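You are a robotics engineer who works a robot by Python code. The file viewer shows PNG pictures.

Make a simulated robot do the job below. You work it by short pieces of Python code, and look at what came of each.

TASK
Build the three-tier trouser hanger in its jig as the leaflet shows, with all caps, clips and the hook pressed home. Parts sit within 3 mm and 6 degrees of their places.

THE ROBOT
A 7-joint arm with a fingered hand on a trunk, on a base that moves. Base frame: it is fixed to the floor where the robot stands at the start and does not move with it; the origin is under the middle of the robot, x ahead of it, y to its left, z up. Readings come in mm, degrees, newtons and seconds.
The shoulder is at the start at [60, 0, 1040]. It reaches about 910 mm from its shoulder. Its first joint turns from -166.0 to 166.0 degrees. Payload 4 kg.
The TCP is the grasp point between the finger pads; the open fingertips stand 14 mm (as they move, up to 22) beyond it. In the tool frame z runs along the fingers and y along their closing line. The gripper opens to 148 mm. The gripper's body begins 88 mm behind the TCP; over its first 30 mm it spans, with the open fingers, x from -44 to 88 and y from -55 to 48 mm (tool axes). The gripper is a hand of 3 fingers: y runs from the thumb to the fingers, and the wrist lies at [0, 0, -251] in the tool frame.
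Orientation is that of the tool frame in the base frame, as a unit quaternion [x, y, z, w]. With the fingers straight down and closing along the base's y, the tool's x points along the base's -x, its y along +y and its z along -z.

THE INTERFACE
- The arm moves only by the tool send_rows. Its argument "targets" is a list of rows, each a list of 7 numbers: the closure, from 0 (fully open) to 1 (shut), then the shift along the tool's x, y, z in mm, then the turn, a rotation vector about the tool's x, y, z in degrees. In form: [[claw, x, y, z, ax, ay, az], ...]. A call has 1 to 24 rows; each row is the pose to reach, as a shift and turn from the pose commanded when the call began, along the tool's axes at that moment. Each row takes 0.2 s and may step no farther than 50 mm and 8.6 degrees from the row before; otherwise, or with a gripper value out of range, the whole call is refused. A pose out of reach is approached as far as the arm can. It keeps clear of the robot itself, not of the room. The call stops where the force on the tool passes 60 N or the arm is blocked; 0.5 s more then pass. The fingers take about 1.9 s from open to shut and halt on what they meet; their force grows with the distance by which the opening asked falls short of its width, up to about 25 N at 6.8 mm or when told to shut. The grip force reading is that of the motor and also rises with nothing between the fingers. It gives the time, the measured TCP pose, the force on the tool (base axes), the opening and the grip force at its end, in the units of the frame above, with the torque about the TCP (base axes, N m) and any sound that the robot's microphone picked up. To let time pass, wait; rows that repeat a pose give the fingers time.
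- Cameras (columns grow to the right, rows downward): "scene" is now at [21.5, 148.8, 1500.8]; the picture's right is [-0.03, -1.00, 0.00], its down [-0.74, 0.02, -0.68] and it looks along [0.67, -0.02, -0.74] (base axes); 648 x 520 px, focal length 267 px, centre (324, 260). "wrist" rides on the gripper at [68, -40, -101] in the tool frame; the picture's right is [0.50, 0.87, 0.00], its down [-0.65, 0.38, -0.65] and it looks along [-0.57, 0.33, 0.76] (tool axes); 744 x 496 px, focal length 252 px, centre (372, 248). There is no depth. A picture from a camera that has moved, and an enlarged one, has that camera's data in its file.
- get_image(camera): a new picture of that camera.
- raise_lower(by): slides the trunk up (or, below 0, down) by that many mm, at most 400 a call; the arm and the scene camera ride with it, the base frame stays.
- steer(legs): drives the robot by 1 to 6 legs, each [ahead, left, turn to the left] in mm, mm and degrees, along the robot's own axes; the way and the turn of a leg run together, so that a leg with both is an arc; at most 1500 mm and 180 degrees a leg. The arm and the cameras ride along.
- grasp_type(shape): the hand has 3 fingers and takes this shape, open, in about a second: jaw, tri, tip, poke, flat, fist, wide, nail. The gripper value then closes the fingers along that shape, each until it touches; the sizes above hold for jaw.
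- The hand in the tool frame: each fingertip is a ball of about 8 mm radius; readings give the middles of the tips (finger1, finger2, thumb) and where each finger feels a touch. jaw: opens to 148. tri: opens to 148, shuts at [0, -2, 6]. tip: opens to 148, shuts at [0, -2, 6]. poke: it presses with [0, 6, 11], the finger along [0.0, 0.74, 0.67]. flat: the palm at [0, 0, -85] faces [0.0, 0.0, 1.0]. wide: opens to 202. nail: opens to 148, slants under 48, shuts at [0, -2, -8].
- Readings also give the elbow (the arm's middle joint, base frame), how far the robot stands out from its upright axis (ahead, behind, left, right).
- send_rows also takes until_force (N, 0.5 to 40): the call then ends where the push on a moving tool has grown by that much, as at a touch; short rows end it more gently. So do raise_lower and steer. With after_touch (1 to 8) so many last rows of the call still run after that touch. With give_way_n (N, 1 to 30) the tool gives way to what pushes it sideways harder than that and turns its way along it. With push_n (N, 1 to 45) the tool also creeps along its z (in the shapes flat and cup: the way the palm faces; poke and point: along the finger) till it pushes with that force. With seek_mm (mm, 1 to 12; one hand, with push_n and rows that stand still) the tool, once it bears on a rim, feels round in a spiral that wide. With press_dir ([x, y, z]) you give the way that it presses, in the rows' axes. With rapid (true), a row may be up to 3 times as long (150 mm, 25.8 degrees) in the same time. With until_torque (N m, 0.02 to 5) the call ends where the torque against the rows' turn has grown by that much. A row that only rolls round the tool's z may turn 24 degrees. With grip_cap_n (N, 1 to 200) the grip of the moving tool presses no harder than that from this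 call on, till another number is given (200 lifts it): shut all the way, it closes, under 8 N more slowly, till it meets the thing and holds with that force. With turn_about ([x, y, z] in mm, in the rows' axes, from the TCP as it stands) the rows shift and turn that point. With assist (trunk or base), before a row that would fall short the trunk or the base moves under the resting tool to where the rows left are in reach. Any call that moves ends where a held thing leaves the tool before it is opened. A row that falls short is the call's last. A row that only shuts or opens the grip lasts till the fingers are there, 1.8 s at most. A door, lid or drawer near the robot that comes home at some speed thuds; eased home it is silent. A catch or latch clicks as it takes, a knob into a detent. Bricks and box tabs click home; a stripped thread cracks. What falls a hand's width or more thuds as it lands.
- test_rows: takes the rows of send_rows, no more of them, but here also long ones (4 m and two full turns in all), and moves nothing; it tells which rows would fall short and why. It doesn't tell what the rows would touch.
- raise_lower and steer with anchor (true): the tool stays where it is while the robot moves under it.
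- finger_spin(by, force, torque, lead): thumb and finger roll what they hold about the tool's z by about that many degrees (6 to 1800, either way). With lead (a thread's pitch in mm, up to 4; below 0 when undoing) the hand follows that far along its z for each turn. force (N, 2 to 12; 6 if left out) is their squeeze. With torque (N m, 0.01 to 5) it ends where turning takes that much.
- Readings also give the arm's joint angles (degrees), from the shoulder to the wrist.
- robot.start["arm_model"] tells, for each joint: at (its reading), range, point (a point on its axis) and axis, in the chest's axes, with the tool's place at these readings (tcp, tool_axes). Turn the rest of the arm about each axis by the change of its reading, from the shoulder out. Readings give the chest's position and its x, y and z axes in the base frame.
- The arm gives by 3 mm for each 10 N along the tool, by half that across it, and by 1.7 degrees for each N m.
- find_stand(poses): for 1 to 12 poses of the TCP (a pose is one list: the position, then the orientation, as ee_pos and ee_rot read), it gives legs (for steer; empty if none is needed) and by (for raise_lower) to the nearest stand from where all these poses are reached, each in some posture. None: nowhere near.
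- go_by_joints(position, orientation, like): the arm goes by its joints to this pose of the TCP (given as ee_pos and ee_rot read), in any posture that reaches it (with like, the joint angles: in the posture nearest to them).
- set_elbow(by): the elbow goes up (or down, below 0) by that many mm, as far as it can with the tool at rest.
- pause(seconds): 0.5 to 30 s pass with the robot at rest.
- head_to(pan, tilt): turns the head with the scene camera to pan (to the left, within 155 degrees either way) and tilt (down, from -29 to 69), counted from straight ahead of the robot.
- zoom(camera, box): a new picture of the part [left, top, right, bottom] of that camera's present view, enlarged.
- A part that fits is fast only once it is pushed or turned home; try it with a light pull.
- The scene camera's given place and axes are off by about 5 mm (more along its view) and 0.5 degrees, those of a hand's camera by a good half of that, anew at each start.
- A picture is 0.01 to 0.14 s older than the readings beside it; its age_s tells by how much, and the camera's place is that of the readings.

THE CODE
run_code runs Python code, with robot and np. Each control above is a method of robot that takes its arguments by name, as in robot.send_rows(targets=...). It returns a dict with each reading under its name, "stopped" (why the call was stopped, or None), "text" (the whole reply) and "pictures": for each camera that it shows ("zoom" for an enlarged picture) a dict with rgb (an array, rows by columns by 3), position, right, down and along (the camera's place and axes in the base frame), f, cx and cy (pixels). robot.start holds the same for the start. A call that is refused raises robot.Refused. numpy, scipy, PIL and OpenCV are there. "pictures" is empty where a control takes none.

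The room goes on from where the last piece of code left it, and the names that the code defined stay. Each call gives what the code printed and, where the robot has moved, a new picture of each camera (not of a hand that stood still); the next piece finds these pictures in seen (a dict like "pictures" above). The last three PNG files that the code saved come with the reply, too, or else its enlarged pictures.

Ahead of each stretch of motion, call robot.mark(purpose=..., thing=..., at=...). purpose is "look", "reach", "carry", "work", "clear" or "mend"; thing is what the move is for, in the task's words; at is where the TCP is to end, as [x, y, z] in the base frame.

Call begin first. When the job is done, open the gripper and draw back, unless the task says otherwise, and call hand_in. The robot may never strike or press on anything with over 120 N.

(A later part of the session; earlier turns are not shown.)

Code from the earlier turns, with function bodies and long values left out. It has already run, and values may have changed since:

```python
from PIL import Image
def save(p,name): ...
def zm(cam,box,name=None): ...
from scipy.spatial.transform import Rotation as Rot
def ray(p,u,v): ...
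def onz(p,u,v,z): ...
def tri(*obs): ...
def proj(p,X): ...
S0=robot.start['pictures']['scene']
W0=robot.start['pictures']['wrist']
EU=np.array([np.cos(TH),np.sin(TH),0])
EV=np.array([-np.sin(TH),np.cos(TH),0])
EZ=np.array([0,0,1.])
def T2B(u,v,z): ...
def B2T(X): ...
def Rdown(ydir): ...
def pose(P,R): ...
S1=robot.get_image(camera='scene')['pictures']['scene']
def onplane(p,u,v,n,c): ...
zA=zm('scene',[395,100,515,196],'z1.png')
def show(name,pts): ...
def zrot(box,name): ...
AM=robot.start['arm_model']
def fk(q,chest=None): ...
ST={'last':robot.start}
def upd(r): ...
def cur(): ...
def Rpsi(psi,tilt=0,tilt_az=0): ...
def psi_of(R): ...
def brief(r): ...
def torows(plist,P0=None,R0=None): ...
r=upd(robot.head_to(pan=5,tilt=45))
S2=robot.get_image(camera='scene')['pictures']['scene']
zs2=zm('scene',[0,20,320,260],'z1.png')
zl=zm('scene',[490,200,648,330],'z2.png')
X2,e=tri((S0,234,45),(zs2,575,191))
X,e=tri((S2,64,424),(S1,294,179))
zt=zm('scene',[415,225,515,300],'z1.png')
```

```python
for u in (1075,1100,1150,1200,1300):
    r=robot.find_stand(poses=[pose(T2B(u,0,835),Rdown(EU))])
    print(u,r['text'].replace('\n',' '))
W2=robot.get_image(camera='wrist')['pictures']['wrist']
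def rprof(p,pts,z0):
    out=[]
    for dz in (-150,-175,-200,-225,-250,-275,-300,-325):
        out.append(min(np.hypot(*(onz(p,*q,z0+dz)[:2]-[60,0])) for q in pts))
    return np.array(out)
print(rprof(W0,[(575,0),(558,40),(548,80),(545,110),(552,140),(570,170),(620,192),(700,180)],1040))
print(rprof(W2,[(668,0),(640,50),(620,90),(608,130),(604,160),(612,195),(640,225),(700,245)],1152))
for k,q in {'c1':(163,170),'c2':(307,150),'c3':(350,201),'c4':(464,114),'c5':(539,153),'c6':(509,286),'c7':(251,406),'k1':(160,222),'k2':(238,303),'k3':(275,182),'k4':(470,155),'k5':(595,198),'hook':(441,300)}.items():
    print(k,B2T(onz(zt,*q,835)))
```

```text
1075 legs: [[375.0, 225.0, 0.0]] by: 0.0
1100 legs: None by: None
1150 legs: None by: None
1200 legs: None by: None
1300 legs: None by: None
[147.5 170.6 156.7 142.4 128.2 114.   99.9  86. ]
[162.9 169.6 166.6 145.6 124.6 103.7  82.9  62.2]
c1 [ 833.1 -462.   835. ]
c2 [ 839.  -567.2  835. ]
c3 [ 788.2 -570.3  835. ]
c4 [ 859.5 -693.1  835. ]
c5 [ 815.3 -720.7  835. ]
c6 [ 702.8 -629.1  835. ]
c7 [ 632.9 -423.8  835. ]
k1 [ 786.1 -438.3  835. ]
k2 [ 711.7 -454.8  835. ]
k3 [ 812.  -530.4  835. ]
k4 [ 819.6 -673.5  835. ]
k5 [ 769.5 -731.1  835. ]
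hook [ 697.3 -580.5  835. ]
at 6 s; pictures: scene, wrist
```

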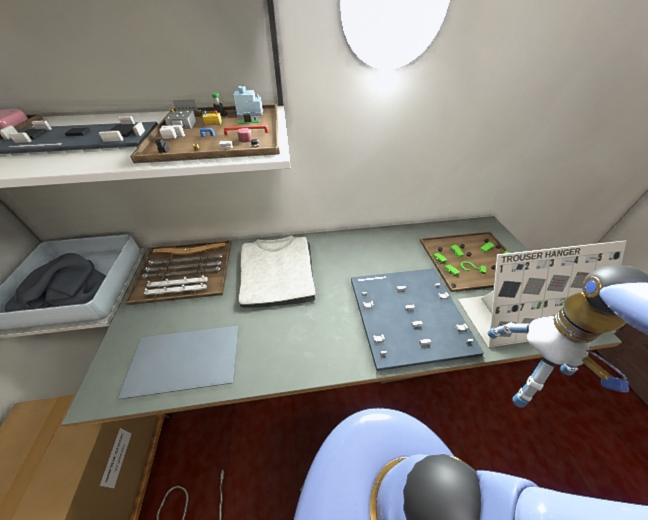

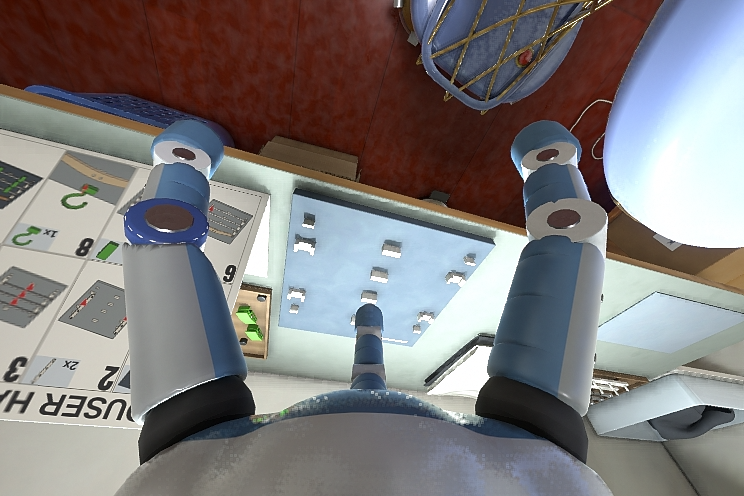

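```python
def base_now():
    r=ST['last'];c=np.array(r['chest position']);ax=np.array(r['chest axes'])[0]
    return c[:2],np.degrees(np.arctan2(ax[1],ax[0]))
def leg_to(u,v,hd):
    c,h=base_now();d=T2B(u,v,0)[:2]-c;hr=np.radians(h)
    d=np.array([[np.cos(hr),np.sin(hr)],[-np.sin(hr),np.cos(hr)]])@d
    th=np.radians(hd-h)
    if abs(th)>1e-4:
        V=np.array([[np.sin(th),-(1-np.cos(th))],[1-np.cos(th),np.sin(th)]])/th;d=np.linalg.solve(V,d)
    return [float(d[0]),float(d[1]),float(hd-h)]
leg=leg_to(385,250,12.7);print(leg)
r=upd(robot.steer(legs=[leg]));brief(r);print(r['text'])
```

```text
[355.87030016023084, 292.13138806942334, 12.7]
t 8.7 stop: None | uvz [ 698.9    1.4 1055.9] psi 89.9 zax [-0.1  0. ] | F [-0.1  0.3 -0.6] Tq [0.0, -0.03, 0.0] w 147.9 g 0.0
   q [-65.5, -35.4, -91.6, 122.0, -40.3, 63.5, -95.8] elbow [ 403.9   55.2 1427.1] chest [ 388.6  248.6 1151.4] tips [[70.6, 40.9, 6.8], [-71.0, 41.1, 6.1], [0.8, -82.4, 5.8]]
time: 8.7
ee_pos: [681.5, 155.0, 1055.9]
ee_rot: [-0.11, 0.994, 0.0, -0.001]
ft_force: [-0.2, 0.3, -0.6]
wrist_torque: [0.01, -0.03, 0.0]
width: 147.9
grasp_force: 0.0
shape: jaw
fingertips: [[70.6, 40.9, 6.8], [-71.0, 41.1, 6.1], [0.8, -82.4, 5.8]]
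joint angles: [-65.5, -35.4, -91.6, 122.0, -40.3, 63.5, -95.8]
elbow: [381.9, 142.7, 1427.1]
trunk travel left (down, up): [-588.0, 2.0]
robot x, y, heading: [321.6, 329.2, 12.4]
stands out: [392.0, 343.0, 333.0, 338.0]
chest position: [324.4, 327.9, 1151.4]
chest axes: [[0.9758, 0.2187, 0.0005], [-0.2187, 0.9758, 0.0004], [-0.0004, -0.0005, 1.0]]
head pan, tilt: [5.0, 45.0]
at 9 s; pictures: scene, wrist
```

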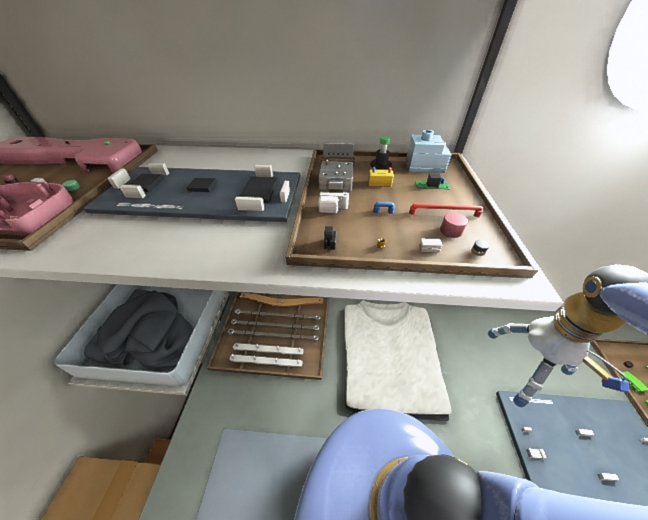

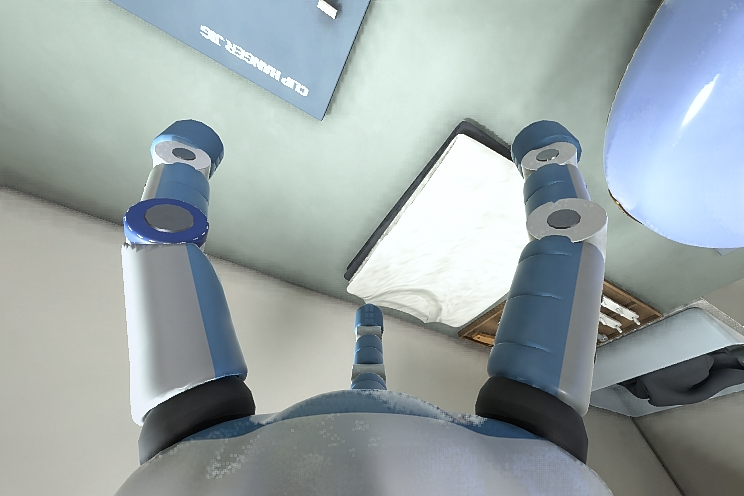

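```python
import pickle
PICS={}
def keep(name,p):
    r=ST['last']
    q=dict(p);q['ee_pos']=np.array(r['ee_pos']);q['ee_rot']=np.array(r['ee_rot']);q['tips']=r['fingertips'];PICS[name]=q
    return q
def snap(cam,box,name,out=None,rot=0):
    p=zm(cam,box);q=keep(name,p);q['cam']=cam
    if out: Image.fromarray(np.rot90(p['rgb'],rot).astype(np.uint8)).save(out)
    return q
a=snap('scene',[218,288,326,375],'sA_tray','z1.png')
b=snap('scene',[490,385,648,512],'sA_jig','z2.png')
c=snap('scene',[222,330,312,380],'sA_rails','z3.png')
print(a['position'],a['f'],c['f'])
```

```text
[ 312.1  488.1 1617.1] 1594.9 1921.2
at 9 s; pictures: z1.png, z2.png, z3.png
```

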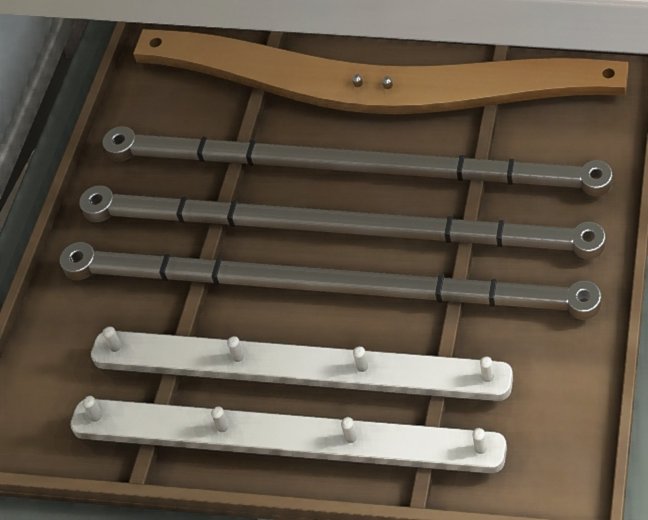

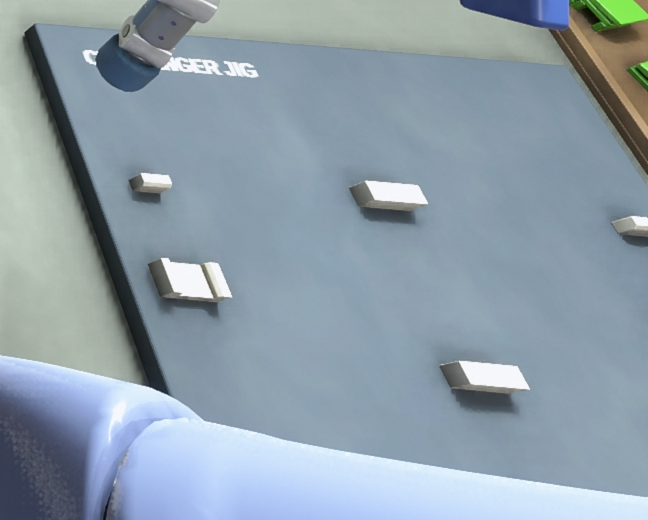

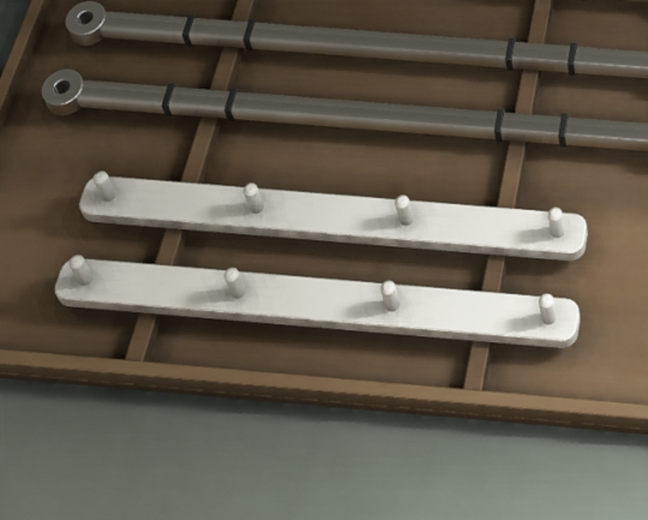

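```python
pa=[(50,186),(125,239),(203,294),(286,353)];pc=[(77,261),(233,274),(389,287),(547,300)]
for x,y in zip(pa,pc):
    X,e=tri((zA,*x),(c,*y));print(B2T(X),np.round(e,1))
for x,y in zip([(92,124),(421,347),(165,81),(495,294),(232,44),(562,248)],[(77,257),(584,296),(119,138),(596,173),(155,42),(609,73)]):
    X,e=tri((zA,*x),(a,*y));print(B2T(X),np.round(e,1))
def rel(p,q,z): return B2T(onz(p,*q,z))
print('rail1 edges',rel(c,(310,274),838),rel(c,(308,313),838),'rail2',rel(c,(327,192),838),rel(c,(325,229),838))
print('ends',rel(c,(57,280),838),rel(c,(579,320),838))
print('rim',rel(c,(300,372),832),rel(c,(300,384),832))
from scipy.spatial.transform import Slerp
from scipy.interpolate import CubicSpline,PchipInterpolator
def smooth(wps,step=42,astep=7.5,nmin=3,ease=True,P0=None,R0=None,c0=None):
    """wps: list of (closure,P,R); a flowing path through them, as a list of poses"""
    if P0 is None: P0,R0=cur()
    if c0 is None: c0=ST.get('c',0.0)
    Ps=np.array([P0]+[w[1] for w in wps],float);Rs=Rot.from_matrix(np.array([R0]+[w[2] for w in wps]));cs=np.array([c0]+[w[0] for w in wps])
    d=np.linalg.norm(np.diff(Ps,axis=0),axis=1)/step
    an=np.array([np.degrees((Rs[i].inv()*Rs[i+1]).magnitude()) for i in range(len(wps))])/astep
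    s=np.concatenate([[0],np.cumsum(np.maximum(np.maximum(d,an),1e-3))])
    PT=np.array([B2T(p) for p in Ps])
    f=PchipInterpolator(s,PT,axis=0) if len(wps)>1 else (lambda t: PT[0]+np.outer(np.atleast_1d(t)/s[-1],PT[1]-PT[0]))
    sl=Slerp(s,Rs)
    n=max(nmin,int(np.ceil(s[-1]))+(2 if ease else 0))
    while True:
        w=np.ones(n)
        if ease and n>=4: w[0]=0.5;w[-1]=0.35;w[-2]=0.75
        t=np.minimum(np.cumsum(w)/w.sum()*s[-1],s[-1])
        PP=np.array([T2B(*p) for p in f(t)]);RR=sl(t)
        dd=np.linalg.norm(np.diff(np.vstack([P0,PP]),axis=0),axis=1)
        rv=np.array([np.zeros(3)]+[Rot.from_matrix(R0.T@m).as_rotvec(degrees=True) for m in RR.as_matrix()])
        if dd.max()<=min(49,step*1.2) and np.linalg.norm(np.diff(rv,axis=0),axis=1).max()<=8.5: break
        n+=1
        if n>200: raise Exception('no path')
    return [(float(np.interp(tt,s,cs)),p,m) for tt,p,m in zip(t,PP,RR.as_matrix())]
def send(pl,quiet=False,**kw):
    r=None
    while pl:
        k=len(pl) if len(pl)<=24 else int(np.ceil(len(pl)/np.ceil(len(pl)/24)))
        part,pl=pl[:k],pl[k:]
        r=upd(robot.send_rows(targets=torows(part),**kw));ST['c']=part[-1][0];ST['cmd']=part[-1]
        if r['stopped']: break
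    if not quiet: brief(r)
    return r
def test(pl):
    print(len(pl),robot.test_rows(targets=torows(pl[:24]))['text'])
pl=smooth([(0.3,T2B(800,120,940),Rpsi(60)),(0.6,T2B(790,430,930),Rpsi(15)),(0.68,T2B(760,600,915),Rpsi(0))])
test(pl)
```

```text
[747.9 704.7 858.9] [3.9 3.9]
[747.9 639.  859.6] [4. 4.]
[747.6 574.1 860.4] [4. 4.]
[747.9 509.  860.6] [4.2 4.2]
[832.  742.4 846.6] [4.1 4.1]
[832.1 467.3 848.3] [4.1 4.1]
[909.1 744.7 845.2] [3.7 3.7]
[908.7 468.8 847.2] [4.2 4.2]
[978.  744.  845.8] [4.1 4.1]
[977.8 468.4 847.8] [4.1 4.1]
rail1 edges [758.5 617.1 838. ] [742.  613.8 838. ] rail2 [795.5 618.6 838. ] [778.7 615.5 838. ]
ends [746.8 722.2 838. ] [748.7 501.5 838. ]
rim [720.  612.7 832. ] [715.2 611.5 832. ]
19 would fall short: row 16, 17, 18, 19 (row 16: joint 1, 2 at its end (1 is at the shoulder); short by 5.0 mm and 0.0 degrees; another posture of the arm reaches the last pose; with assist the robot looks for a place from which the rows are in reach)
fingertips at the last pose, as now bent (base frame): [[633.0, 832.0, 910.0], [665.0, 693.0, 910.0], [529.0, 735.0, 909.0]]
at 9 s; pictures: scene, wrist
```

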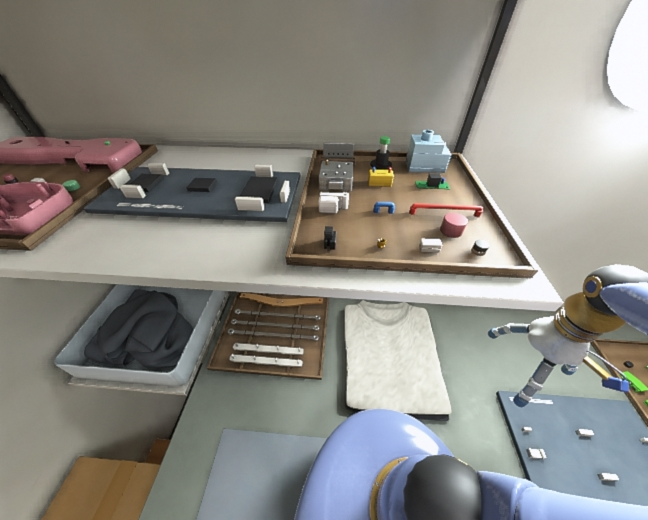

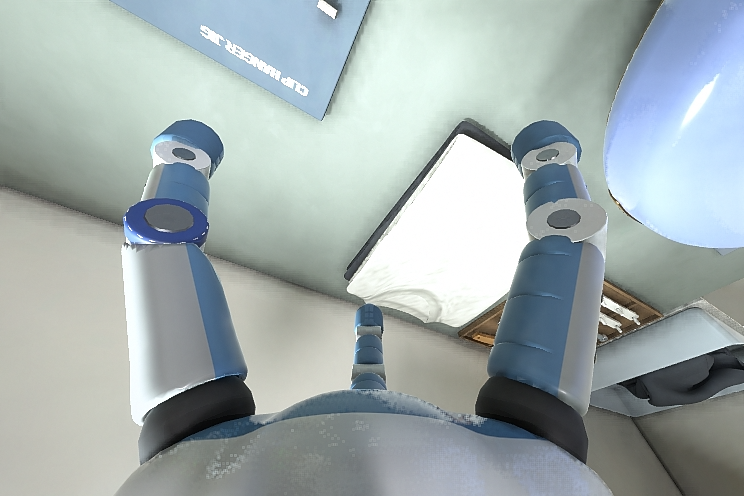

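```python
from scipy.optimize import least_squares
LO=np.array(AM['range'])[:,0];HI=np.array(AM['range'])[:,1]
def chest():
    r=ST['last'];return np.array(r['chest position'],float),np.array(r['chest axes']).T
def fkw(q,ch=None):
    c,A=ch or chest();P,R,pts=fk(q)
    return c+A@P,A@R,[c+A@p for p in pts]
def swivel(pts):
    S,E,W=pts[1],pts[3],pts[5];n=(W-S)/np.linalg.norm(W-S);e=E-S-n*((E-S)@n)
    up=EZ-n*(n@EZ);up/=np.linalg.norm(up);left=np.cross(up,n)
    return np.degrees(np.arctan2(e@left,e@up))
def ik(P,R,sw,q0,ch=None):
    def f(q):
        p,r,pts=fkw(q,ch)
        return np.concatenate([p-P,Rot.from_matrix(R.T@r).as_rotvec(degrees=True)*3,[swivel(pts)-sw]])
    s=least_squares(f,np.clip(q0,LO+1,HI-1),bounds=(LO,HI))
    return s.x,np.linalg.norm(s.fun)
def shelf_gap(q,ch=None):
    p,r,pts=fkw(q,ch);best=1e9
    for A,B in ((pts[1],pts[3]),(pts[3],pts[5]),(pts[5],p)):
        for t in np.linspace(0,1,15):
            x=B2T(A+(B-A)*t);d=np.array([max(0,615-x[0]),max(0,149-x[1]),max(0,1345-x[2],x[2]-1500)]);best=min(best,np.linalg.norm(d))
    return best
qn=np.array(ST['last']['joint angles']);print('now swivel',swivel(fkw(qn)[2]),B2T(fkw(qn)[0]),shelf_gap(qn))
for nm,P,R in [('pre',T2B(750,600,915),Rpsi(0)),('rail',T2B(750,608,835),Rpsi(0)),('wood',T2B(960,608,835),Rpsi(0)),('mid',T2B(850,200,930),Rpsi(-30)),('L',T2B(525,-80,850),Rpsi(-90)),('R',T2B(525,-360,850),Rpsi(-90)),('rod',T2B(490,-219,850),Rpsi(0))]:
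    for sw,q0 in ((75,[-40,70,-70,70,60,80,0]),(45,[-40,70,-40,70,40,80,0]),(-70,[40,70,70,70,-60,80,0])):
        q,e=ik(P,R,sw,q0);print(nm,sw,q,'err %.1f'%e,'elbow',B2T(fkw(q)[2][3]),'gap %.0f'%shelf_gap(q))
```

```text
now swivel -39.262267499833364 [ 698.5    1.2 1055.6] 130.704578028226
pre 75 [-99.6  77.3 -81.7 104.2  79.5  79.1  -2.8] err 0.0 elbow [ 429.8  579.4 1220.4] gap 154
pre 45 [-91.1  55.5 -59.  104.2  57.8  56.7   6.6] err 0.0 elbow [ 474.4  536.9 1327. ] gap 87
pre -70 [ -0.   73.5  78.4 104.2 -76.4  75.2 100.7] err 0.0 elbow [ 773.4  283.9 1240.2] gap 105
rail 75 [-97.8  84.  -74.1 101.6  87.1  73.3  -2.7] err 0.0 elbow [ 438.3  585.9 1177. ] gap 211
rail 45 [-87.   63.7 -51.3 101.6  65.4  50.4   3.6] err 0.0 elbow [ 493.8  558.4 1280.2] gap 125
rail -70 [ -3.6  80.4  70.7 101.6 -84.   69.4 102.4] err 0.0 elbow [ 779.7  303.1 1196.1] gap 149
wood 75 [-58.9  89.4 -73.9  50.3  79.   78.1   9.8] err 0.0 elbow [ 652.8  518.4 1145.5] gap 198
wood 45 [-52.6  78.6 -45.8  50.3  50.1  66.5  15.6] err 0.0 elbow [ 672.9  498.6 1193.2] gap 152
wood -70 [-12.1  87.4  69.3  50.2 -74.4  76.   59.9] err 0.0 elbow [ 770.8  352.  1154.3] gap 191
mid 75 [-50.2  75.2 -85.2 117.4  78.8  79.1 -35.6] err 0.0 elbow [ 685.5  475.6 1234.7] gap 110
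mid 45 [-43.1  50.9 -65.4 117.4  59.7  54.7 -25.7] err 0.0 elbow [ 668.9  409.  1352.3] gap 0
mid -70 [ 63.4  71.   82.4 117.4 -76.2  74.9  80.8] err 0.0 elbow [ 623.7  -21.5 1256.5] gap 139
L 75 [ 15.8  80.7 -75.5 130.9  92.4  72.9 -55.8] err 0.0 elbow [ 759.9  123.6 1197.1] gap 150
L 45 [ 27.2  56.1 -57.5 130.9  79.5  45.3 -53.6] err 0.0 elbow [ 692.5   88.3 1323.2] gap 60
L -70 [136.7  76.4  72.9 130.8 -90.5  68.3  82.1] err 0.0 elbow [ 232.3   -2.7 1220.5] gap 255
R 75 [ 56.   87.3 -74.5  56.8  79.1  78.6 -21.4] err 0.0 elbow [ 607.5  -50.3 1157.7] gap 215
R 45 [ 62.8  75.2 -46.8  56.8  50.7  65.5 -14.9] err 0.0 elbow [ 576.   -59.  1213.5] gap 199
R -70 [108.9  85.1  70.   56.8 -74.6  76.3  35.1] err 0.0 elbow [ 371.7  -80.8 1168. ] gap 255
rod 75 [  36.8   82.7  -75.5  102.    85.7   74.4 -137.4] err 0.0 elbow [ 695.2   19.1 1185.2] gap 179
rod 45 [  47.2   62.2  -52.7  102.    63.9   51.5 -130.5] err 0.0 elbow [ 636.     2.5 1289.2] gap 126
rod -70 [131.8  79.   72.1 102.  -82.5  70.4 -32.9] err 0.0 elbow [ 252.4  -22.3 1204.5] gap 255
at 9 s; pictures: none, as the robot has not moved
```

```python
def simj(q0,q1,verbose=False):
    g=[];zs=[]
    for t in np.linspace(0,1,21):
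        q=q0+(q1-q0)*t;p,r,pts=fkw(q);g.append(shelf_gap(q));zs.append(B2T(p))
        if verbose: print('%.2f'%t,'tcp',B2T(p),'wrist',B2T(pts[5]),'elbow',B2T(pts[3]),'gap %.0f'%g[-1],'tilt %.0f'%np.degrees(np.arccos(-r[2,2])))
    return min(g)
for P,psi in [((760,0,950),60),((700,-100,950),30),((600,-150,950),0),((560,-150,950),0),((520,-150,950),0),((520,-80,950),0),((450,-100,950),0)]:
    q,e=ik(T2B(*P),Rpsi(psi),-70,[100,70,70,100,-70,70,0]);print(P,psi,q,'err %.1f'%e,'gap %.0f'%simj(qn,q))
q,e=ik(T2B(520,-100,950),Rpsi(0),-70,[100,70,70,100,-70,70,0]);simj(qn,q,True)
```

```text
(760, 0, 950) 60 [ 96.4  69.4  85.1 118.2 -73.7  76.3 -41.1] err 0.0 gap 0
(700, -100, 950) 30 [108.3  70.   83.5 111.3 -73.3  77.1 -30.1] err 0.0 gap 0
(600, -150, 950) 0 [123.8  69.9  83.6 112.1 -73.4  77.  -14.7] err 0.0 gap 0
(560, -150, 950) 0 [130.4  69.7  84.3 114.9 -73.5  76.7 -18.5] err 0.0 gap 0
(520, -150, 950) 0 [136.9  69.5  84.8 116.8 -73.7  76.5 -23. ] err 0.0 gap 8
(520, -80, 950) 0 [142.4  68.4  88.7 131.1 -74.2  75.1 -13.7] err 0.0 gap 15
(450, -100, 950) 0 [153.1  68.6  87.9 128.6 -74.2  75.3 -27. ] err 0.0 gap 28
0.00 tcp [ 698.5    1.2 1055.6] wrist [ 698.2    1.  1306.2] elbow [ 400.2   55.2 1425.3] gap 131 tilt 0
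0.05 tcp [ 683.6  -24.9 1093.2] wrist [ 681.3   11.  1341.3] elbow [ 383.6   92.2 1444.8] gap 116 tilt 8
0.10 tcp [ 667.2  -44.1 1125.4] wrist [ 672.2   25.7 1366.1] elbow [ 378.8  129.9 1460.9] gap 97 tilt 16
0.15 tcp [ 651.6  -57.6 1150.6] wrist [ 671.4   41.4 1379.9] elbow [ 385.2  165.  1473.5] gap 77 tilt 24
0.20 tcp [ 637.9  -67.4 1167.5] wrist [ 678.    54.5 1382.8] elbow [ 401.5  194.3 1482.5] gap 57 tilt 31
0.25 tcp [ 626.3  -75.3 1175.5] wrist [ 689.7   62.2 1375.2] elbow [ 425.4  215.4 1487.7] gap 38 tilt 37
0.30 tcp [ 616.1  -82.7 1174.2] wrist [ 703.3   63.3 1358.2] elbow [ 454.   226.3 1489.4] gap 24 tilt 43
0.35 tcp [ 606.   -90.2 1163.8] wrist [ 716.    57.8 1333.5] elbow [ 484.   226.4 1487.6] gap 17 tilt 47
0.40 tcp [ 594.8  -97.5 1145.1] wrist [ 725.1   47.  1303.1] elbow [ 512.2  215.7 1482.5] gap 13 tilt 51
0.45 tcp [ 581.7 -103.6 1119.4] wrist [ 729.1   32.7 1269.3] elbow [ 535.5  195.2 1474.4] gap 16 tilt 53
0.50 tcp [ 566.6 -107.2 1088.2] wrist [ 727.6   17.3 1234.5] elbow [ 551.4  166.9 1463.7] gap 28 tilt 54
0.55 tcp [ 550.6 -107.  1053.7] wrist [ 721.1    2.5 1201.1] elbow [ 557.7  133.  1450.6] gap 48 tilt 54
0.60 tcp [ 535.1 -102.2 1018.1] wrist [ 710.9  -10.6 1171.5] elbow [ 553.4   96.6 1435.4] gap 78 tilt 52
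0.65 tcp [522.4 -93.2 983.9] wrist [ 698.2  -21.8 1147.5] elbow [ 537.9   60.4 1418.6] gap 108 tilt 49
0.70 tcp [514.1 -81.6 953.5] wrist [ 684.1  -31.8 1130.7] elbow [ 511.6   27.6 1400.3] gap 136 tilt 45
0.75 tcp [511.4 -69.7 929. ] wrist [ 668.6  -41.9 1122.2] elbow [ 475.7    0.9 1380.9] gap 167 tilt 40
0.80 tcp [514.1 -60.8 912.6] wrist [ 650.9  -53.  1122.5] elbow [ 431.8  -17.4 1360.5] gap 198 tilt 33
0.85 tcp [520.3 -58.  905.8] wrist [ 629.4  -65.6 1131.3] elbow [ 382.3  -25.3 1339.4] gap 226 tilt 26
0.90 tcp [526.6 -63.5 909.6] wrist [ 601.6  -79.3 1148.2] elbow [ 329.7  -21.6 1317.6] gap 248 tilt 18
0.95 tcp [528.1 -78.  924.4] wrist [ 565.6  -91.9 1171.8] elbow [ 277.    -5.6 1295.3] gap 255 tilt 9
code20:6: RuntimeWarning: invalid value encountered in arccos
  if verbose: print('%.2f'%t,'tcp',B2T(p),'wrist',B2T(pts[5]),'elbow',B2T(pts[3]),'gap %.0f'%g[-1],'tilt %.0f'%np.degrees(np.arccos(-r[2,2])))
1.00 tcp [ 520. -100.  950.] wrist [ 519.9 -100.2 1200.6] elbow [ 227.1   22.6 1272.3] gap 255 tilt nan
at 9 s; pictures: none, as the robot has not moved
```

```python
print('single stage')
for P in [(400,-150,960),(350,-150,960),(300,-200,960),(400,-250,960),(500,-300,960)]:
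    for sw in (-45,-70):
        q,e=ik(T2B(*P),Rpsi(-10),sw,[130,70,70,100,-70,70,0]);print(P,sw,q,'err %.1f'%e,'gap %.0f'%simj(qn,q))
print('two stage')
for A in [(560,-120,1000),(500,-130,1000),(450,-130,1000),(520,-200,1000)]:
    qa,e=ik(T2B(*A),Rpsi(30),-40,qn);print('A',A,qa,'err %.1f'%e,'gap',round(shelf_gap(qa)))
    for B in [(600,-150,960),(520,-150,960),(450,-150,960)]:
        q,e=ik(T2B(*B),Rpsi(0),-65,[130,70,70,100,-70,70,0]);print('    B',B,q,'err %.1f'%e,'gap %.0f'%simj(qa,q))
```

```text
single stage
(400, -150, 960) -45 [149.6  48.2  69.7 117.3 -55.9  57.7 -40.3] err 0.0 gap 61
(400, -150, 960) -70 [154.7  68.7  86.2 117.3 -72.5  77.2 -30.2] err 0.0 gap 31
(350, -150, 960) -45 [155.3  48.6  68.8 115.3 -55.5  58.1 -48.2] err 0.0 gap 69
(350, -150, 960) -70 [160.6  68.9  85.7 115.3 -72.4  77.4 -38.1] err 0.0 gap 39
(300, -200, 960) -45 [151.   52.2  62.6 101.  -52.8  61.7 -59.2] err 0.0 gap 69
(300, -200, 960) -70 [157.4  70.2  82.2 101.  -71.8  79.1 -49.6] err 0.0 gap 38
(400, -250, 960) -45 [134.2  54.2  60.   93.8 -51.6  63.7 -49.7] err 0.0 gap 48
(400, -250, 960) -70 [140.9  71.   80.7  93.8 -71.4  80.  -40.4] err 0.0 gap 18
(500, -300, 960) -45 [116.   58.4  55.6  79.5 -49.4  67.9 -44.8] err 0.0 gap 21
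(500, -300, 960) -70 [122.7  72.7  78.   79.5 -70.7  81.9 -36.5] err 0.0 gap 0
two stage
A (560, -120, 1000) [ -49.8  -40.4 -106.4  119.1  -47.2   58.   -61.5] err 0.0 gap 234
    B (600, -150, 960) [123.5  65.1  81.6 111.8 -69.2  73.8 -16.6] err 0.0 gap 48
    B (520, -150, 960) [136.8  64.6  83.1 116.6 -69.5  73.2 -24.9] err 0.0 gap 68
    B (450, -150, 960) [147.5  64.4  83.5 117.9 -69.6  73.  -34.2] err 0.0 gap 83
A (500, -130, 1000) [ -40.2  -40.3 -105.9  119.7  -47.3   57.9  -70.4] err 0.0 gap 242
    B (600, -150, 960) [123.5  65.1  81.6 111.8 -69.2  73.8 -16.6] err 0.0 gap 63
    B (520, -150, 960) [136.8  64.6  83.1 116.6 -69.5  73.2 -24.9] err 0.0 gap 82
    B (450, -150, 960) [147.5  64.4  83.5 117.9 -69.6  73.  -34.2] err 0.0 gap 97
A (450, -130, 1000) [ -32.   -40.1 -105.3  120.5  -47.4   57.7  -77.6] err 0.0 gap 247
    B (600, -150, 960) [123.5  65.1  81.6 111.8 -69.2  73.8 -16.6] err 0.0 gap 74
    B (520, -150, 960) [136.8  64.6  83.1 116.6 -69.5  73.2 -24.9] err 0.0 gap 93
    B (450, -150, 960) [147.5  64.4  83.5 117.9 -69.6  73.  -34.2] err 0.0 gap 107
A (520, -200, 1000) [ -53.9  -44.5 -116.3  103.8  -45.4   61.9  -75.2] err 0.0 gap 237
    B (600, -150, 960) [123.5  65.1  81.6 111.8 -69.2  73.8 -16.6] err 0.0 gap 54
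    B (520, -150, 960) [136.8  64.6  83.1 116.6 -69.5  73.2 -24.9] err 0.0 gap 74
    B (450, -150, 960) [147.5  64.4  83.5 117.9 -69.6  73.  -34.2] err 0.0 gap 89
at 9 s; pictures: none, as the robot has not moved
```

```python
ST['c']=0.0
pl=smooth([(0.55,T2B(440,-130,1000),Rpsi(0))])
print(len(pl))
r=send(pl)
w=snap('wrist',[0,0,744,496],'wA_full')
```

```text
14
t 12.1 stop: None | uvz [ 439.7 -130.3  999.1] psi -0.2 zax [0.1 0.1] | F [0.4 1.1 0.5] Tq [-0.02, -0.02, -0.03] w 65.3 g 0.1
   q [-37.2, -30.9, -117.2, 120.2, -36.2, 50.7, -58.7] elbow [ 320.9  111.1 1431.7] chest [ 388.8  248.8 1151.6] tips [[34.9, 19.8, 6.7], [-35.0, 20.0, 6.3], [0.2, -41.3, 5.7]]
   > joints allow a turn about the tool's z of: [250.0, -80.0]
at 12 s; pictures: scene, wrist, 069_zoom.png
```

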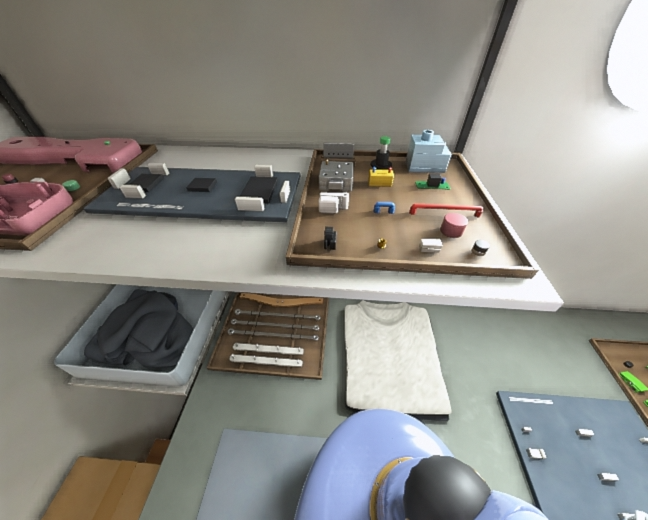

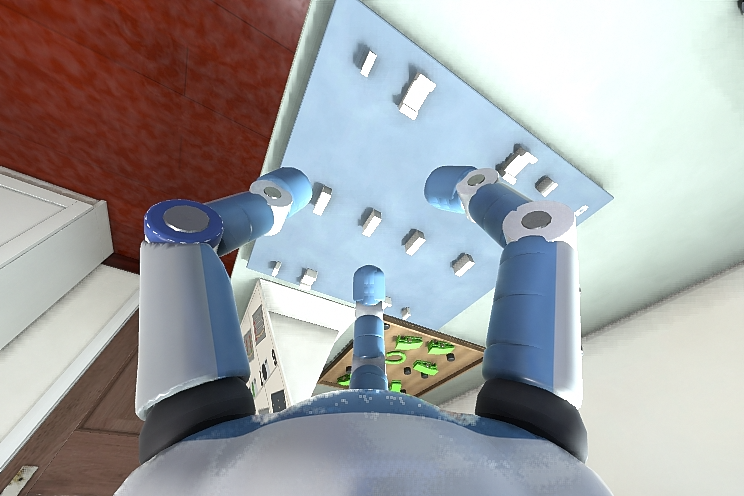

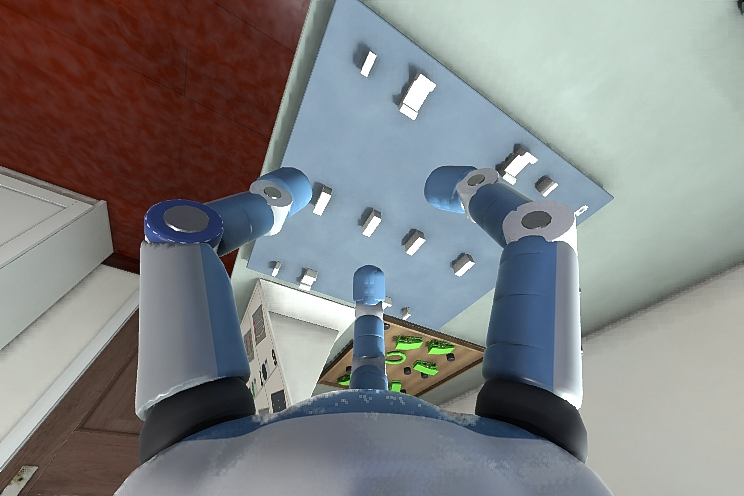

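```python
P,R=cur()
print('swivel',swivel(fkw(np.array(ST['last']['joint angles']))[2]))
def toolcam(p):
    P=np.array(p['ee_pos']);R=Rot.from_quat(p['ee_rot']).as_matrix()
    q=dict(p);q['position']=R.T@(np.array(p['position'])-P)
    for k in ('right','down','along'): q[k]=R.T@np.array(p[k])
    return q
tc=toolcam(w);print(tc['position'],np.round(tc['right'],4).tolist(),np.round(tc['down'],4).tolist(),np.round(tc['along'],4).tolist(),tc['f'])
for t in w['tips']: print(proj(tc,t))
for nm,q in {'knuckle':(185,216),'dip':(271,192),'base':(197,395)}.items():
    print(nm,[onplane(tc,*q,np.array([1.,0,0]),x) for x in (0,8,11)])
w1=snap('wrist',[335,20,465,130],'wA_1','z1.png')
w2=snap('wrist',[480,125,620,225],'wA_2','z2.png')
w3=snap('wrist',[240,165,490,335],'wA_3','z3.png')
```

```text
swivel -28.126454072667933
[  69.2  -39.8 -101.1] [0.4986, 0.8669, 0.0023] [-0.656, 0.379, -0.6528] [-0.5666, 0.324, 0.7575] 251.5
[444.7 195.3]
[372.2 281. ]
[297.4 195.4]
knuckle [array([  0. , -69.7, -33.1]), array([  8. , -66.3, -40.9]), array([ 11. , -65. , -43.9])]
dip [array([  0. , -51.9,  -0.5]), array([  8. , -50.5, -12.1]), array([ 11. , -50. , -16.5])]
base [array([  0. , -42.9, -81.1]), array([  8. , -42.6, -83.4]), array([ 11. , -42.4, -84.3])]
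at 12 s; pictures: z1.png, z2.png, z3.png
```

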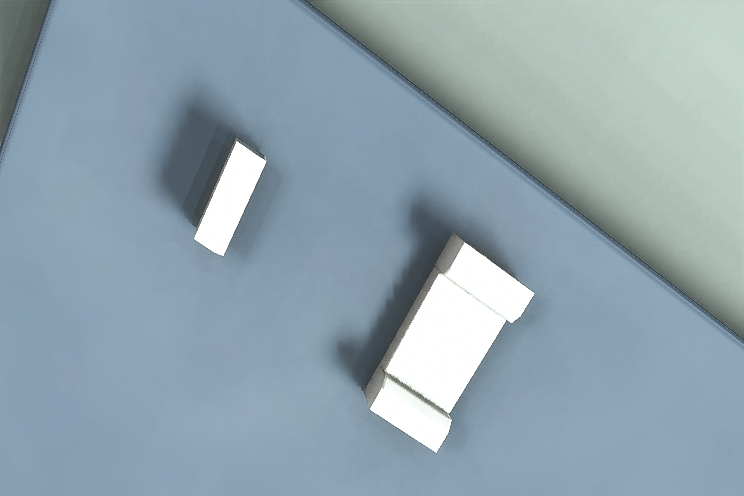

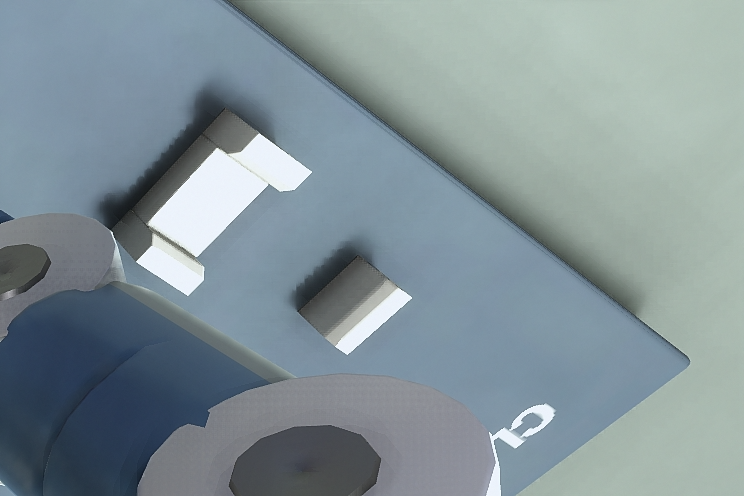

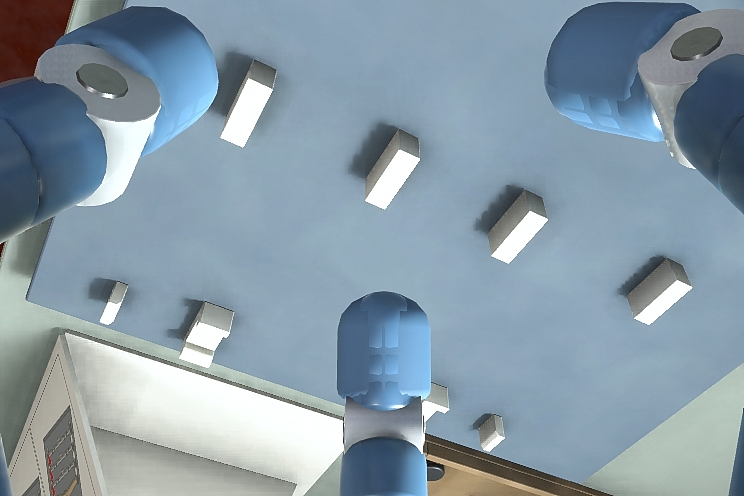

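```python
qn=np.array(ST['last']['joint angles'])
B=T2B(455,-130,955)
qB,e=ik(B,Rpsi(0),-65,[130,70,70,100,-70,70,0]);print(qB,e)
g=simj(qn,qB,True);print(g)
if g>98:
    r=upd(robot.go_by_joints(position=[float(a) for a in B],orientation=pose(B,Rpsi(0))[3:],like=[float(a) for a in qB]));brief(r)
    print('swivel',swivel(fkw(np.array(ST['last']['joint angles']))[2]))
```

```text
[148.9  64.4  84.2 122.3 -70.6  72.1 -31.1] 2.2457163016568873e-13
0.00 tcp [ 439.5 -130.8  999. ] wrist [ 439.6 -131.2 1249.6] elbow [ 319.2  109.9 1432.1] gap 232 tilt 0
0.05 tcp [ 426.  -144.1 1043.7] wrist [ 439.8 -117.1 1292.4] elbow [ 325.5  144.2 1449.2] gap 228 tilt 7
0.10 tcp [ 413.8 -151.1 1083.8] wrist [ 447.1 -101.3 1327.2] elbow [ 340.1  174.2 1463.6] gap 221 tilt 14
0.15 tcp [ 404.5 -153.7 1117.4] wrist [ 461.2  -86.8 1352.1] elbow [ 361.6  197.7 1474.9] gap 211 tilt 20
0.20 tcp [ 398.7 -153.9 1142.5] wrist [ 480.4  -76.1 1366.3] elbow [ 387.8  213.3 1482.9] gap 197 tilt 27
0.25 tcp [ 395.8 -153.3 1157.9] wrist [ 502.3  -70.7 1369.2] elbow [ 416.5  220.1 1487.6] gap 170 tilt 33
0.30 tcp [ 394.7 -153.  1163. ] wrist [ 524.3  -71.  1361.2] elbow [ 445.1  217.8 1488.9] gap 146 tilt 38
0.35 tcp [ 394.2 -153.2 1157.8] wrist [ 543.9  -76.2 1343.5] elbow [ 471.2  206.8 1487. ] gap 125 tilt 42
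0.40 tcp [ 393.2 -153.5 1142.9] wrist [ 559.1  -84.9 1317.8] elbow [ 492.4  188.2 1482. ] gap 110 tilt 46
0.45 tcp [ 391.1 -152.6 1119.6] wrist [ 569.   -94.9 1286.3] elbow [ 506.9  163.5 1474.2] gap 102 tilt 48
0.50 tcp [ 388.1 -149.5 1089.5] wrist [ 573.7 -104.4 1251.6] elbow [ 513.4  134.8 1464. ] gap 102 tilt 50
0.55 tcp [ 385.2 -143.2 1054.9] wrist [ 574.2 -111.8 1216.5] elbow [ 511.   104.3 1451.6] gap 113 tilt 50
0.60 tcp [ 384.  -133.6 1018.4] wrist [ 571.6 -116.5 1183.7] elbow [ 499.5   74.2 1437.4] gap 132 tilt 49
0.65 tcp [ 386.1 -121.2  982.8] wrist [ 567.3 -118.7 1155.8] elbow [ 479.4   46.9 1421.8] gap 151 tilt 46
0.70 tcp [ 392.6 -107.9  950.8] wrist [ 562.2 -119.5 1135. ] elbow [ 451.3   24.2 1405.2] gap 173 tilt 43
0.75 tcp [403.9 -96.1 925.2] wrist [ 556.  -120.1 1122.9] elbow [ 416.6    8.1 1387.7] gap 197 tilt 38
0.80 tcp [419.2 -88.6 908.1] wrist [ 547.7 -121.7 1120.7] elbow [ 376.8   -0.2 1369.6] gap 220 tilt 32
0.85 tcp [435.8 -87.6 901.7] wrist [ 535.6 -124.8 1128.5] elbow [ 333.8    0.4 1351.1] gap 241 tilt 25
0.90 tcp [450.3 -94.7 907.1] wrist [ 517.4 -128.8 1146.2] elbow [ 289.6   10.7 1332.3] gap 252 tilt 17
0.95 tcp [ 458.2 -109.6  924.9] wrist [ 490.9 -131.6 1172.4] elbow [ 246.3   30.7 1313.2] gap 255 tilt 9
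1.00 tcp [ 455. -130.  955.] wrist [ 454.9 -130.2 1205.6] elbow [ 206.1   60.2 1293.7] gap 255 tilt nan
101.70110908319035
t 17.2 stop: None | uvz [ 453.7 -130.2  953.4] psi 0.2 zax [-0.1  0.3] | F [ 0.5 -0.   0.3] Tq [-0.0, -0.02, -0.02] w 65.3 g 0.1
   q [148.2, 61.0, 81.7, 122.0, -68.2, 68.8, -32.8] elbow [ 215.4   64.3 1309.9] chest [ 388.   249.4 1151.7] tips [[36.2, 19.5, 6.5], [-33.9, 20.8, 5.3], [0.2, -41.3, 5.7]]
swivel -60.91528260035352
at 17 s; pictures: scene, wrist
```

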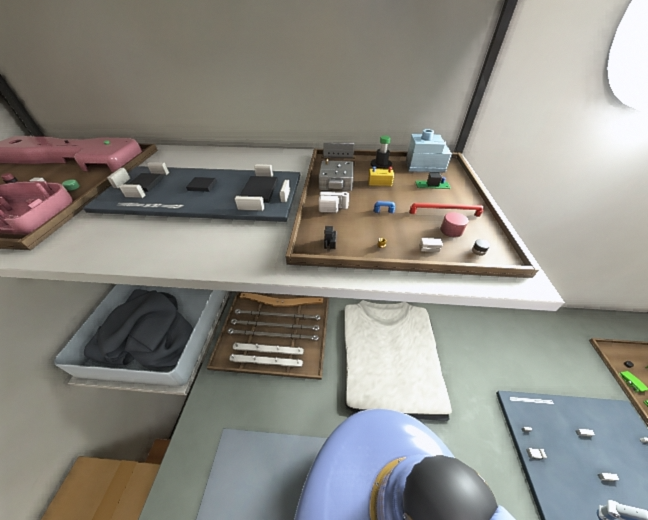

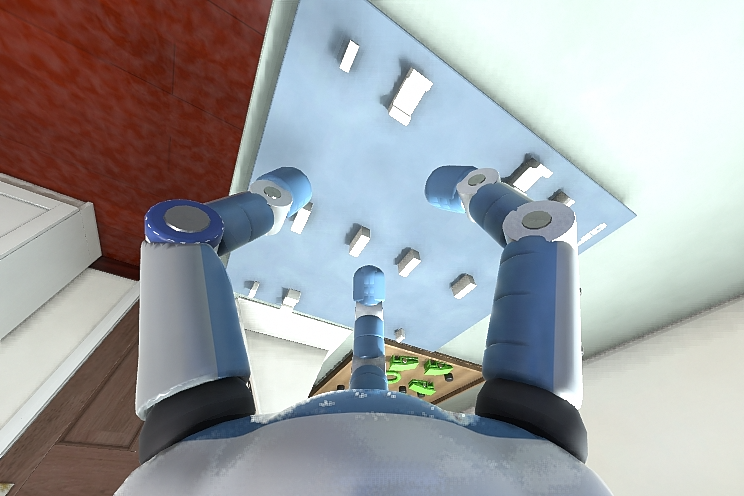

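```python
snap('wrist',[320,20,460,135],'wB_1');snap('wrist',[495,140,645,260],'wB_2');snap('wrist',[230,190,490,360],'wB_3');snap('wrist',[0,0,744,496],'wB_full')
def sw(): 
    q=np.array(ST['last']['joint angles']);print('   swivel %.0f shelf gap %.0f'%(swivel(fkw(q)[2]),shelf_gap(q)))
pl=smooth([(0.6,T2B(700,-150,925),Rpsi(60)),(0.68,T2B(900,-10,905),Rpsi(115))])
test(pl)
r=send(pl);sw()
```

```text
18 every row is in reach
fingertips at the last pose, as now bent (base frame): [[842.0, 181.0, 900.0], [897.0, 225.0, 900.0], [907.0, 154.0, 901.0]]
t 21.3 stop: None | uvz [902.  -11.  906.5] psi 114.5 zax [-0.2 -0.5] | F [-0.3 -0.  -0.1] Tq [-0.03, 0.03, -0.02] w 47.0 g 0.2
   q [72.0, 78.9, 78.9, 88.9, -78.9, 79.6, -99.8] elbow [ 586.5  -55.1 1209.8] chest [ 388.7  251.6 1152.6] tips [[28.0, 15.3, 6.3], [-28.7, 16.0, 5.8], [-0.7, -32.3, 5.5]]
   > joints allow a turn about the tool's z of: [350.0, -70.0]
   swivel -74 shelf gap 196
at 21 s; pictures: scene, wrist, 077_zoom.png, 078_zoom.png, 079_zoom.png
```

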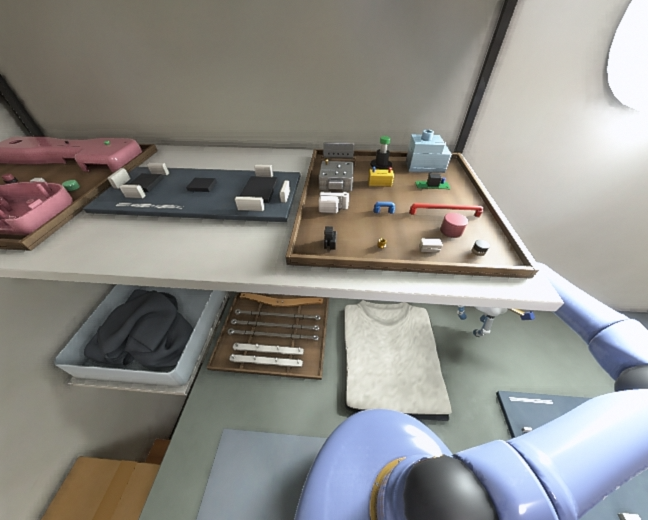

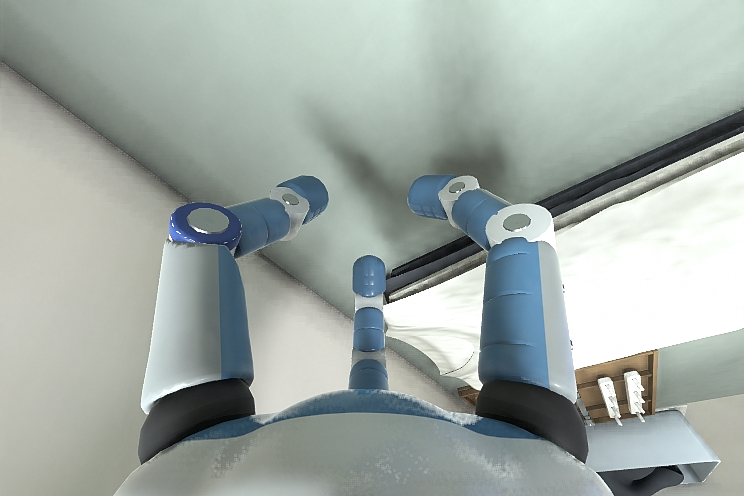

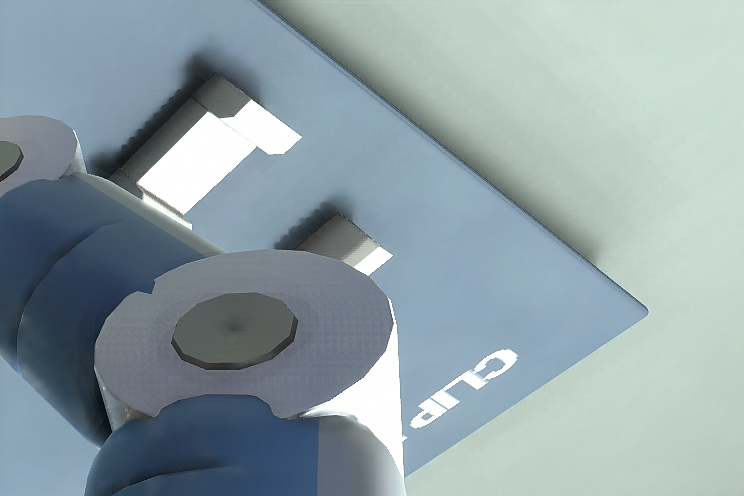

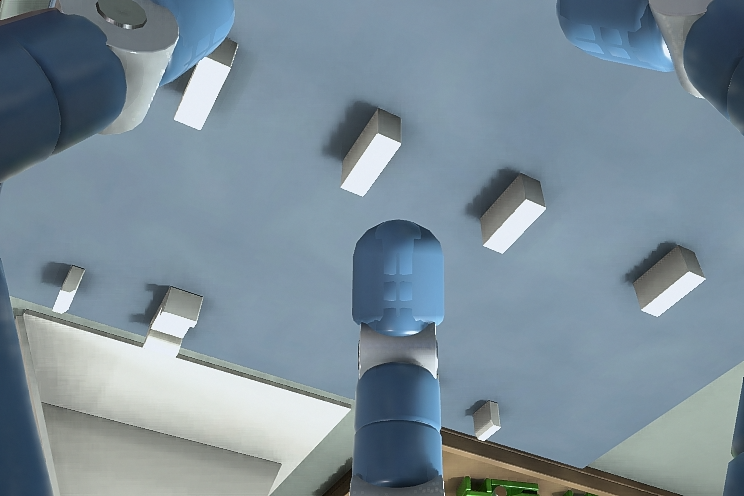

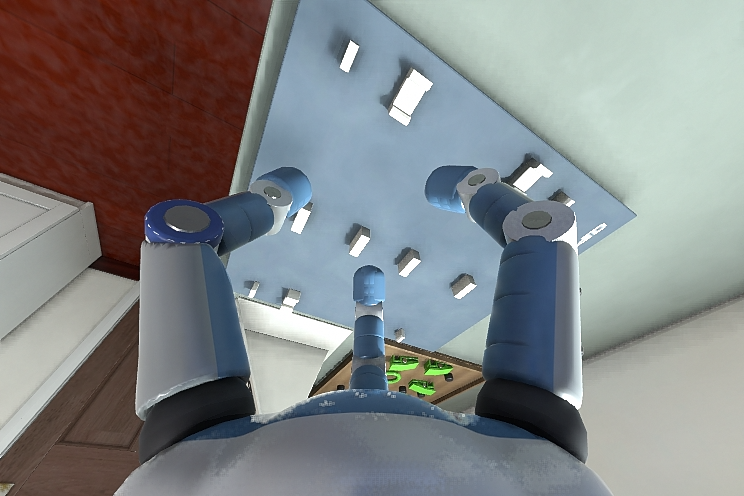

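```python
pl=smooth([(0.7,T2B(905,300,905),Rpsi(150)),(0.74,T2B(790,560,900),Rpsi(177)),(0.75,T2B(750,606,893),Rpsi(180))])
test(pl)
r=send(pl[:9]);sw()
if shelf_gap(np.array(r['joint angles']))>110:
    r=send(pl[9:]);sw()
```

```text
18 every row is in reach
fingertips at the last pose, as now bent (base frame): [[586.0, 723.0, 889.0], [574.0, 778.0, 889.0], [627.0, 761.0, 889.0]]
t 23.5 stop: None | uvz [901.7 322.3 905.7] psi 152.7 zax [ 0.4 -0.1] | F [ 0.3 -0.7  0. ] Tq [-0.03, -0.0, 0.02] w 43.4 g 0.1
   q [41.4, 78.7, 81.4, 105.7, -81.6, 78.7, -90.1] elbow [ 719.8   56.6 1213.8] chest [ 388.6  250.3 1153.4] tips [[25.8, 15.4, 6.2], [-25.7, 15.1, 6.8], [0.3, -30.4, 6.9]]
   > joints allow a turn about the tool's z of: [360.0, -80.0]
   swivel -76 shelf gap 147
t 25.8 stop: None | uvz [750.1 606.9 894.2] psi 179.9 zax [-0.1  0.3] | F [-0.7 -0.6  0.5] Tq [-0.02, 0.02, 0.01] w 37.7 g 0.1
   q [-0.2, 80.5, 81.0, 103.5, -82.7, 78.9, -77.7] elbow [ 783.8  287.3 1200.5] chest [ 388.1  249.3 1152.6] tips [[23.9, 13.4, 6.6], [-22.6, 14.5, 5.9], [-0.7, -26.2, 5.8]]
   > joints allow a turn about the tool's z of: [350.0, -90.0]
   swivel -77 shelf gap 142
at 26 s; pictures: scene, wrist
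```

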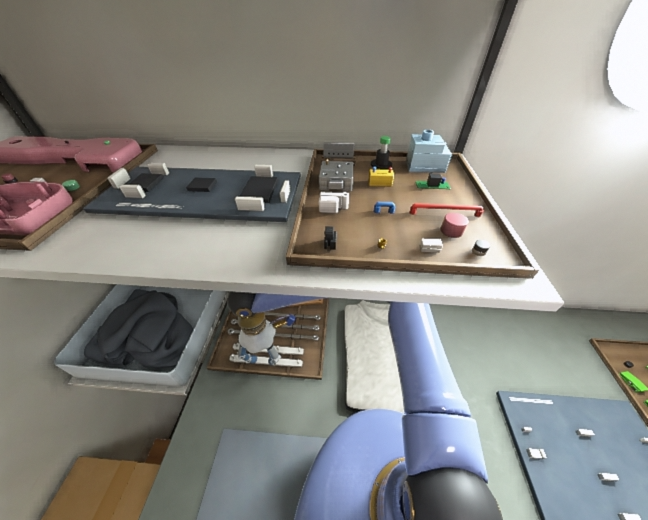

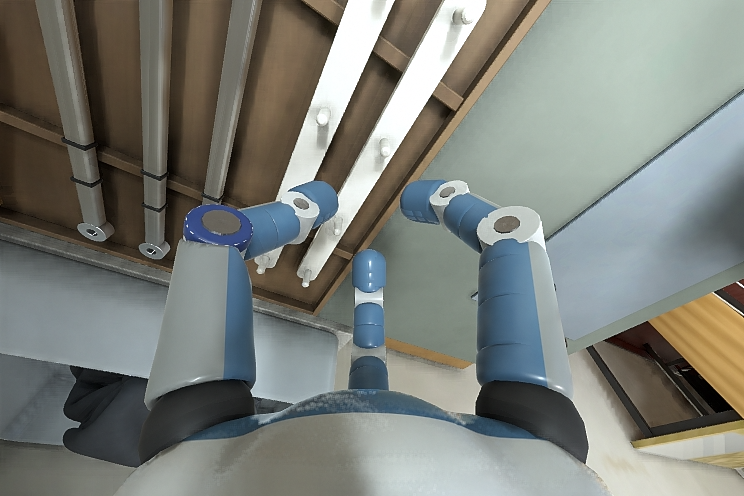

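```python
snap('wrist',[290,0,500,170],'wC_1','z1.png');snap('wrist',[235,190,385,300],'wC_2','z2.png');snap('wrist',[50,130,230,270],'wC_3','z3.png');_=snap('wrist',[0,0,744,496],'wC_full')
```

```text
at 26 s; pictures: z1.png, z2.png, z3.png
```

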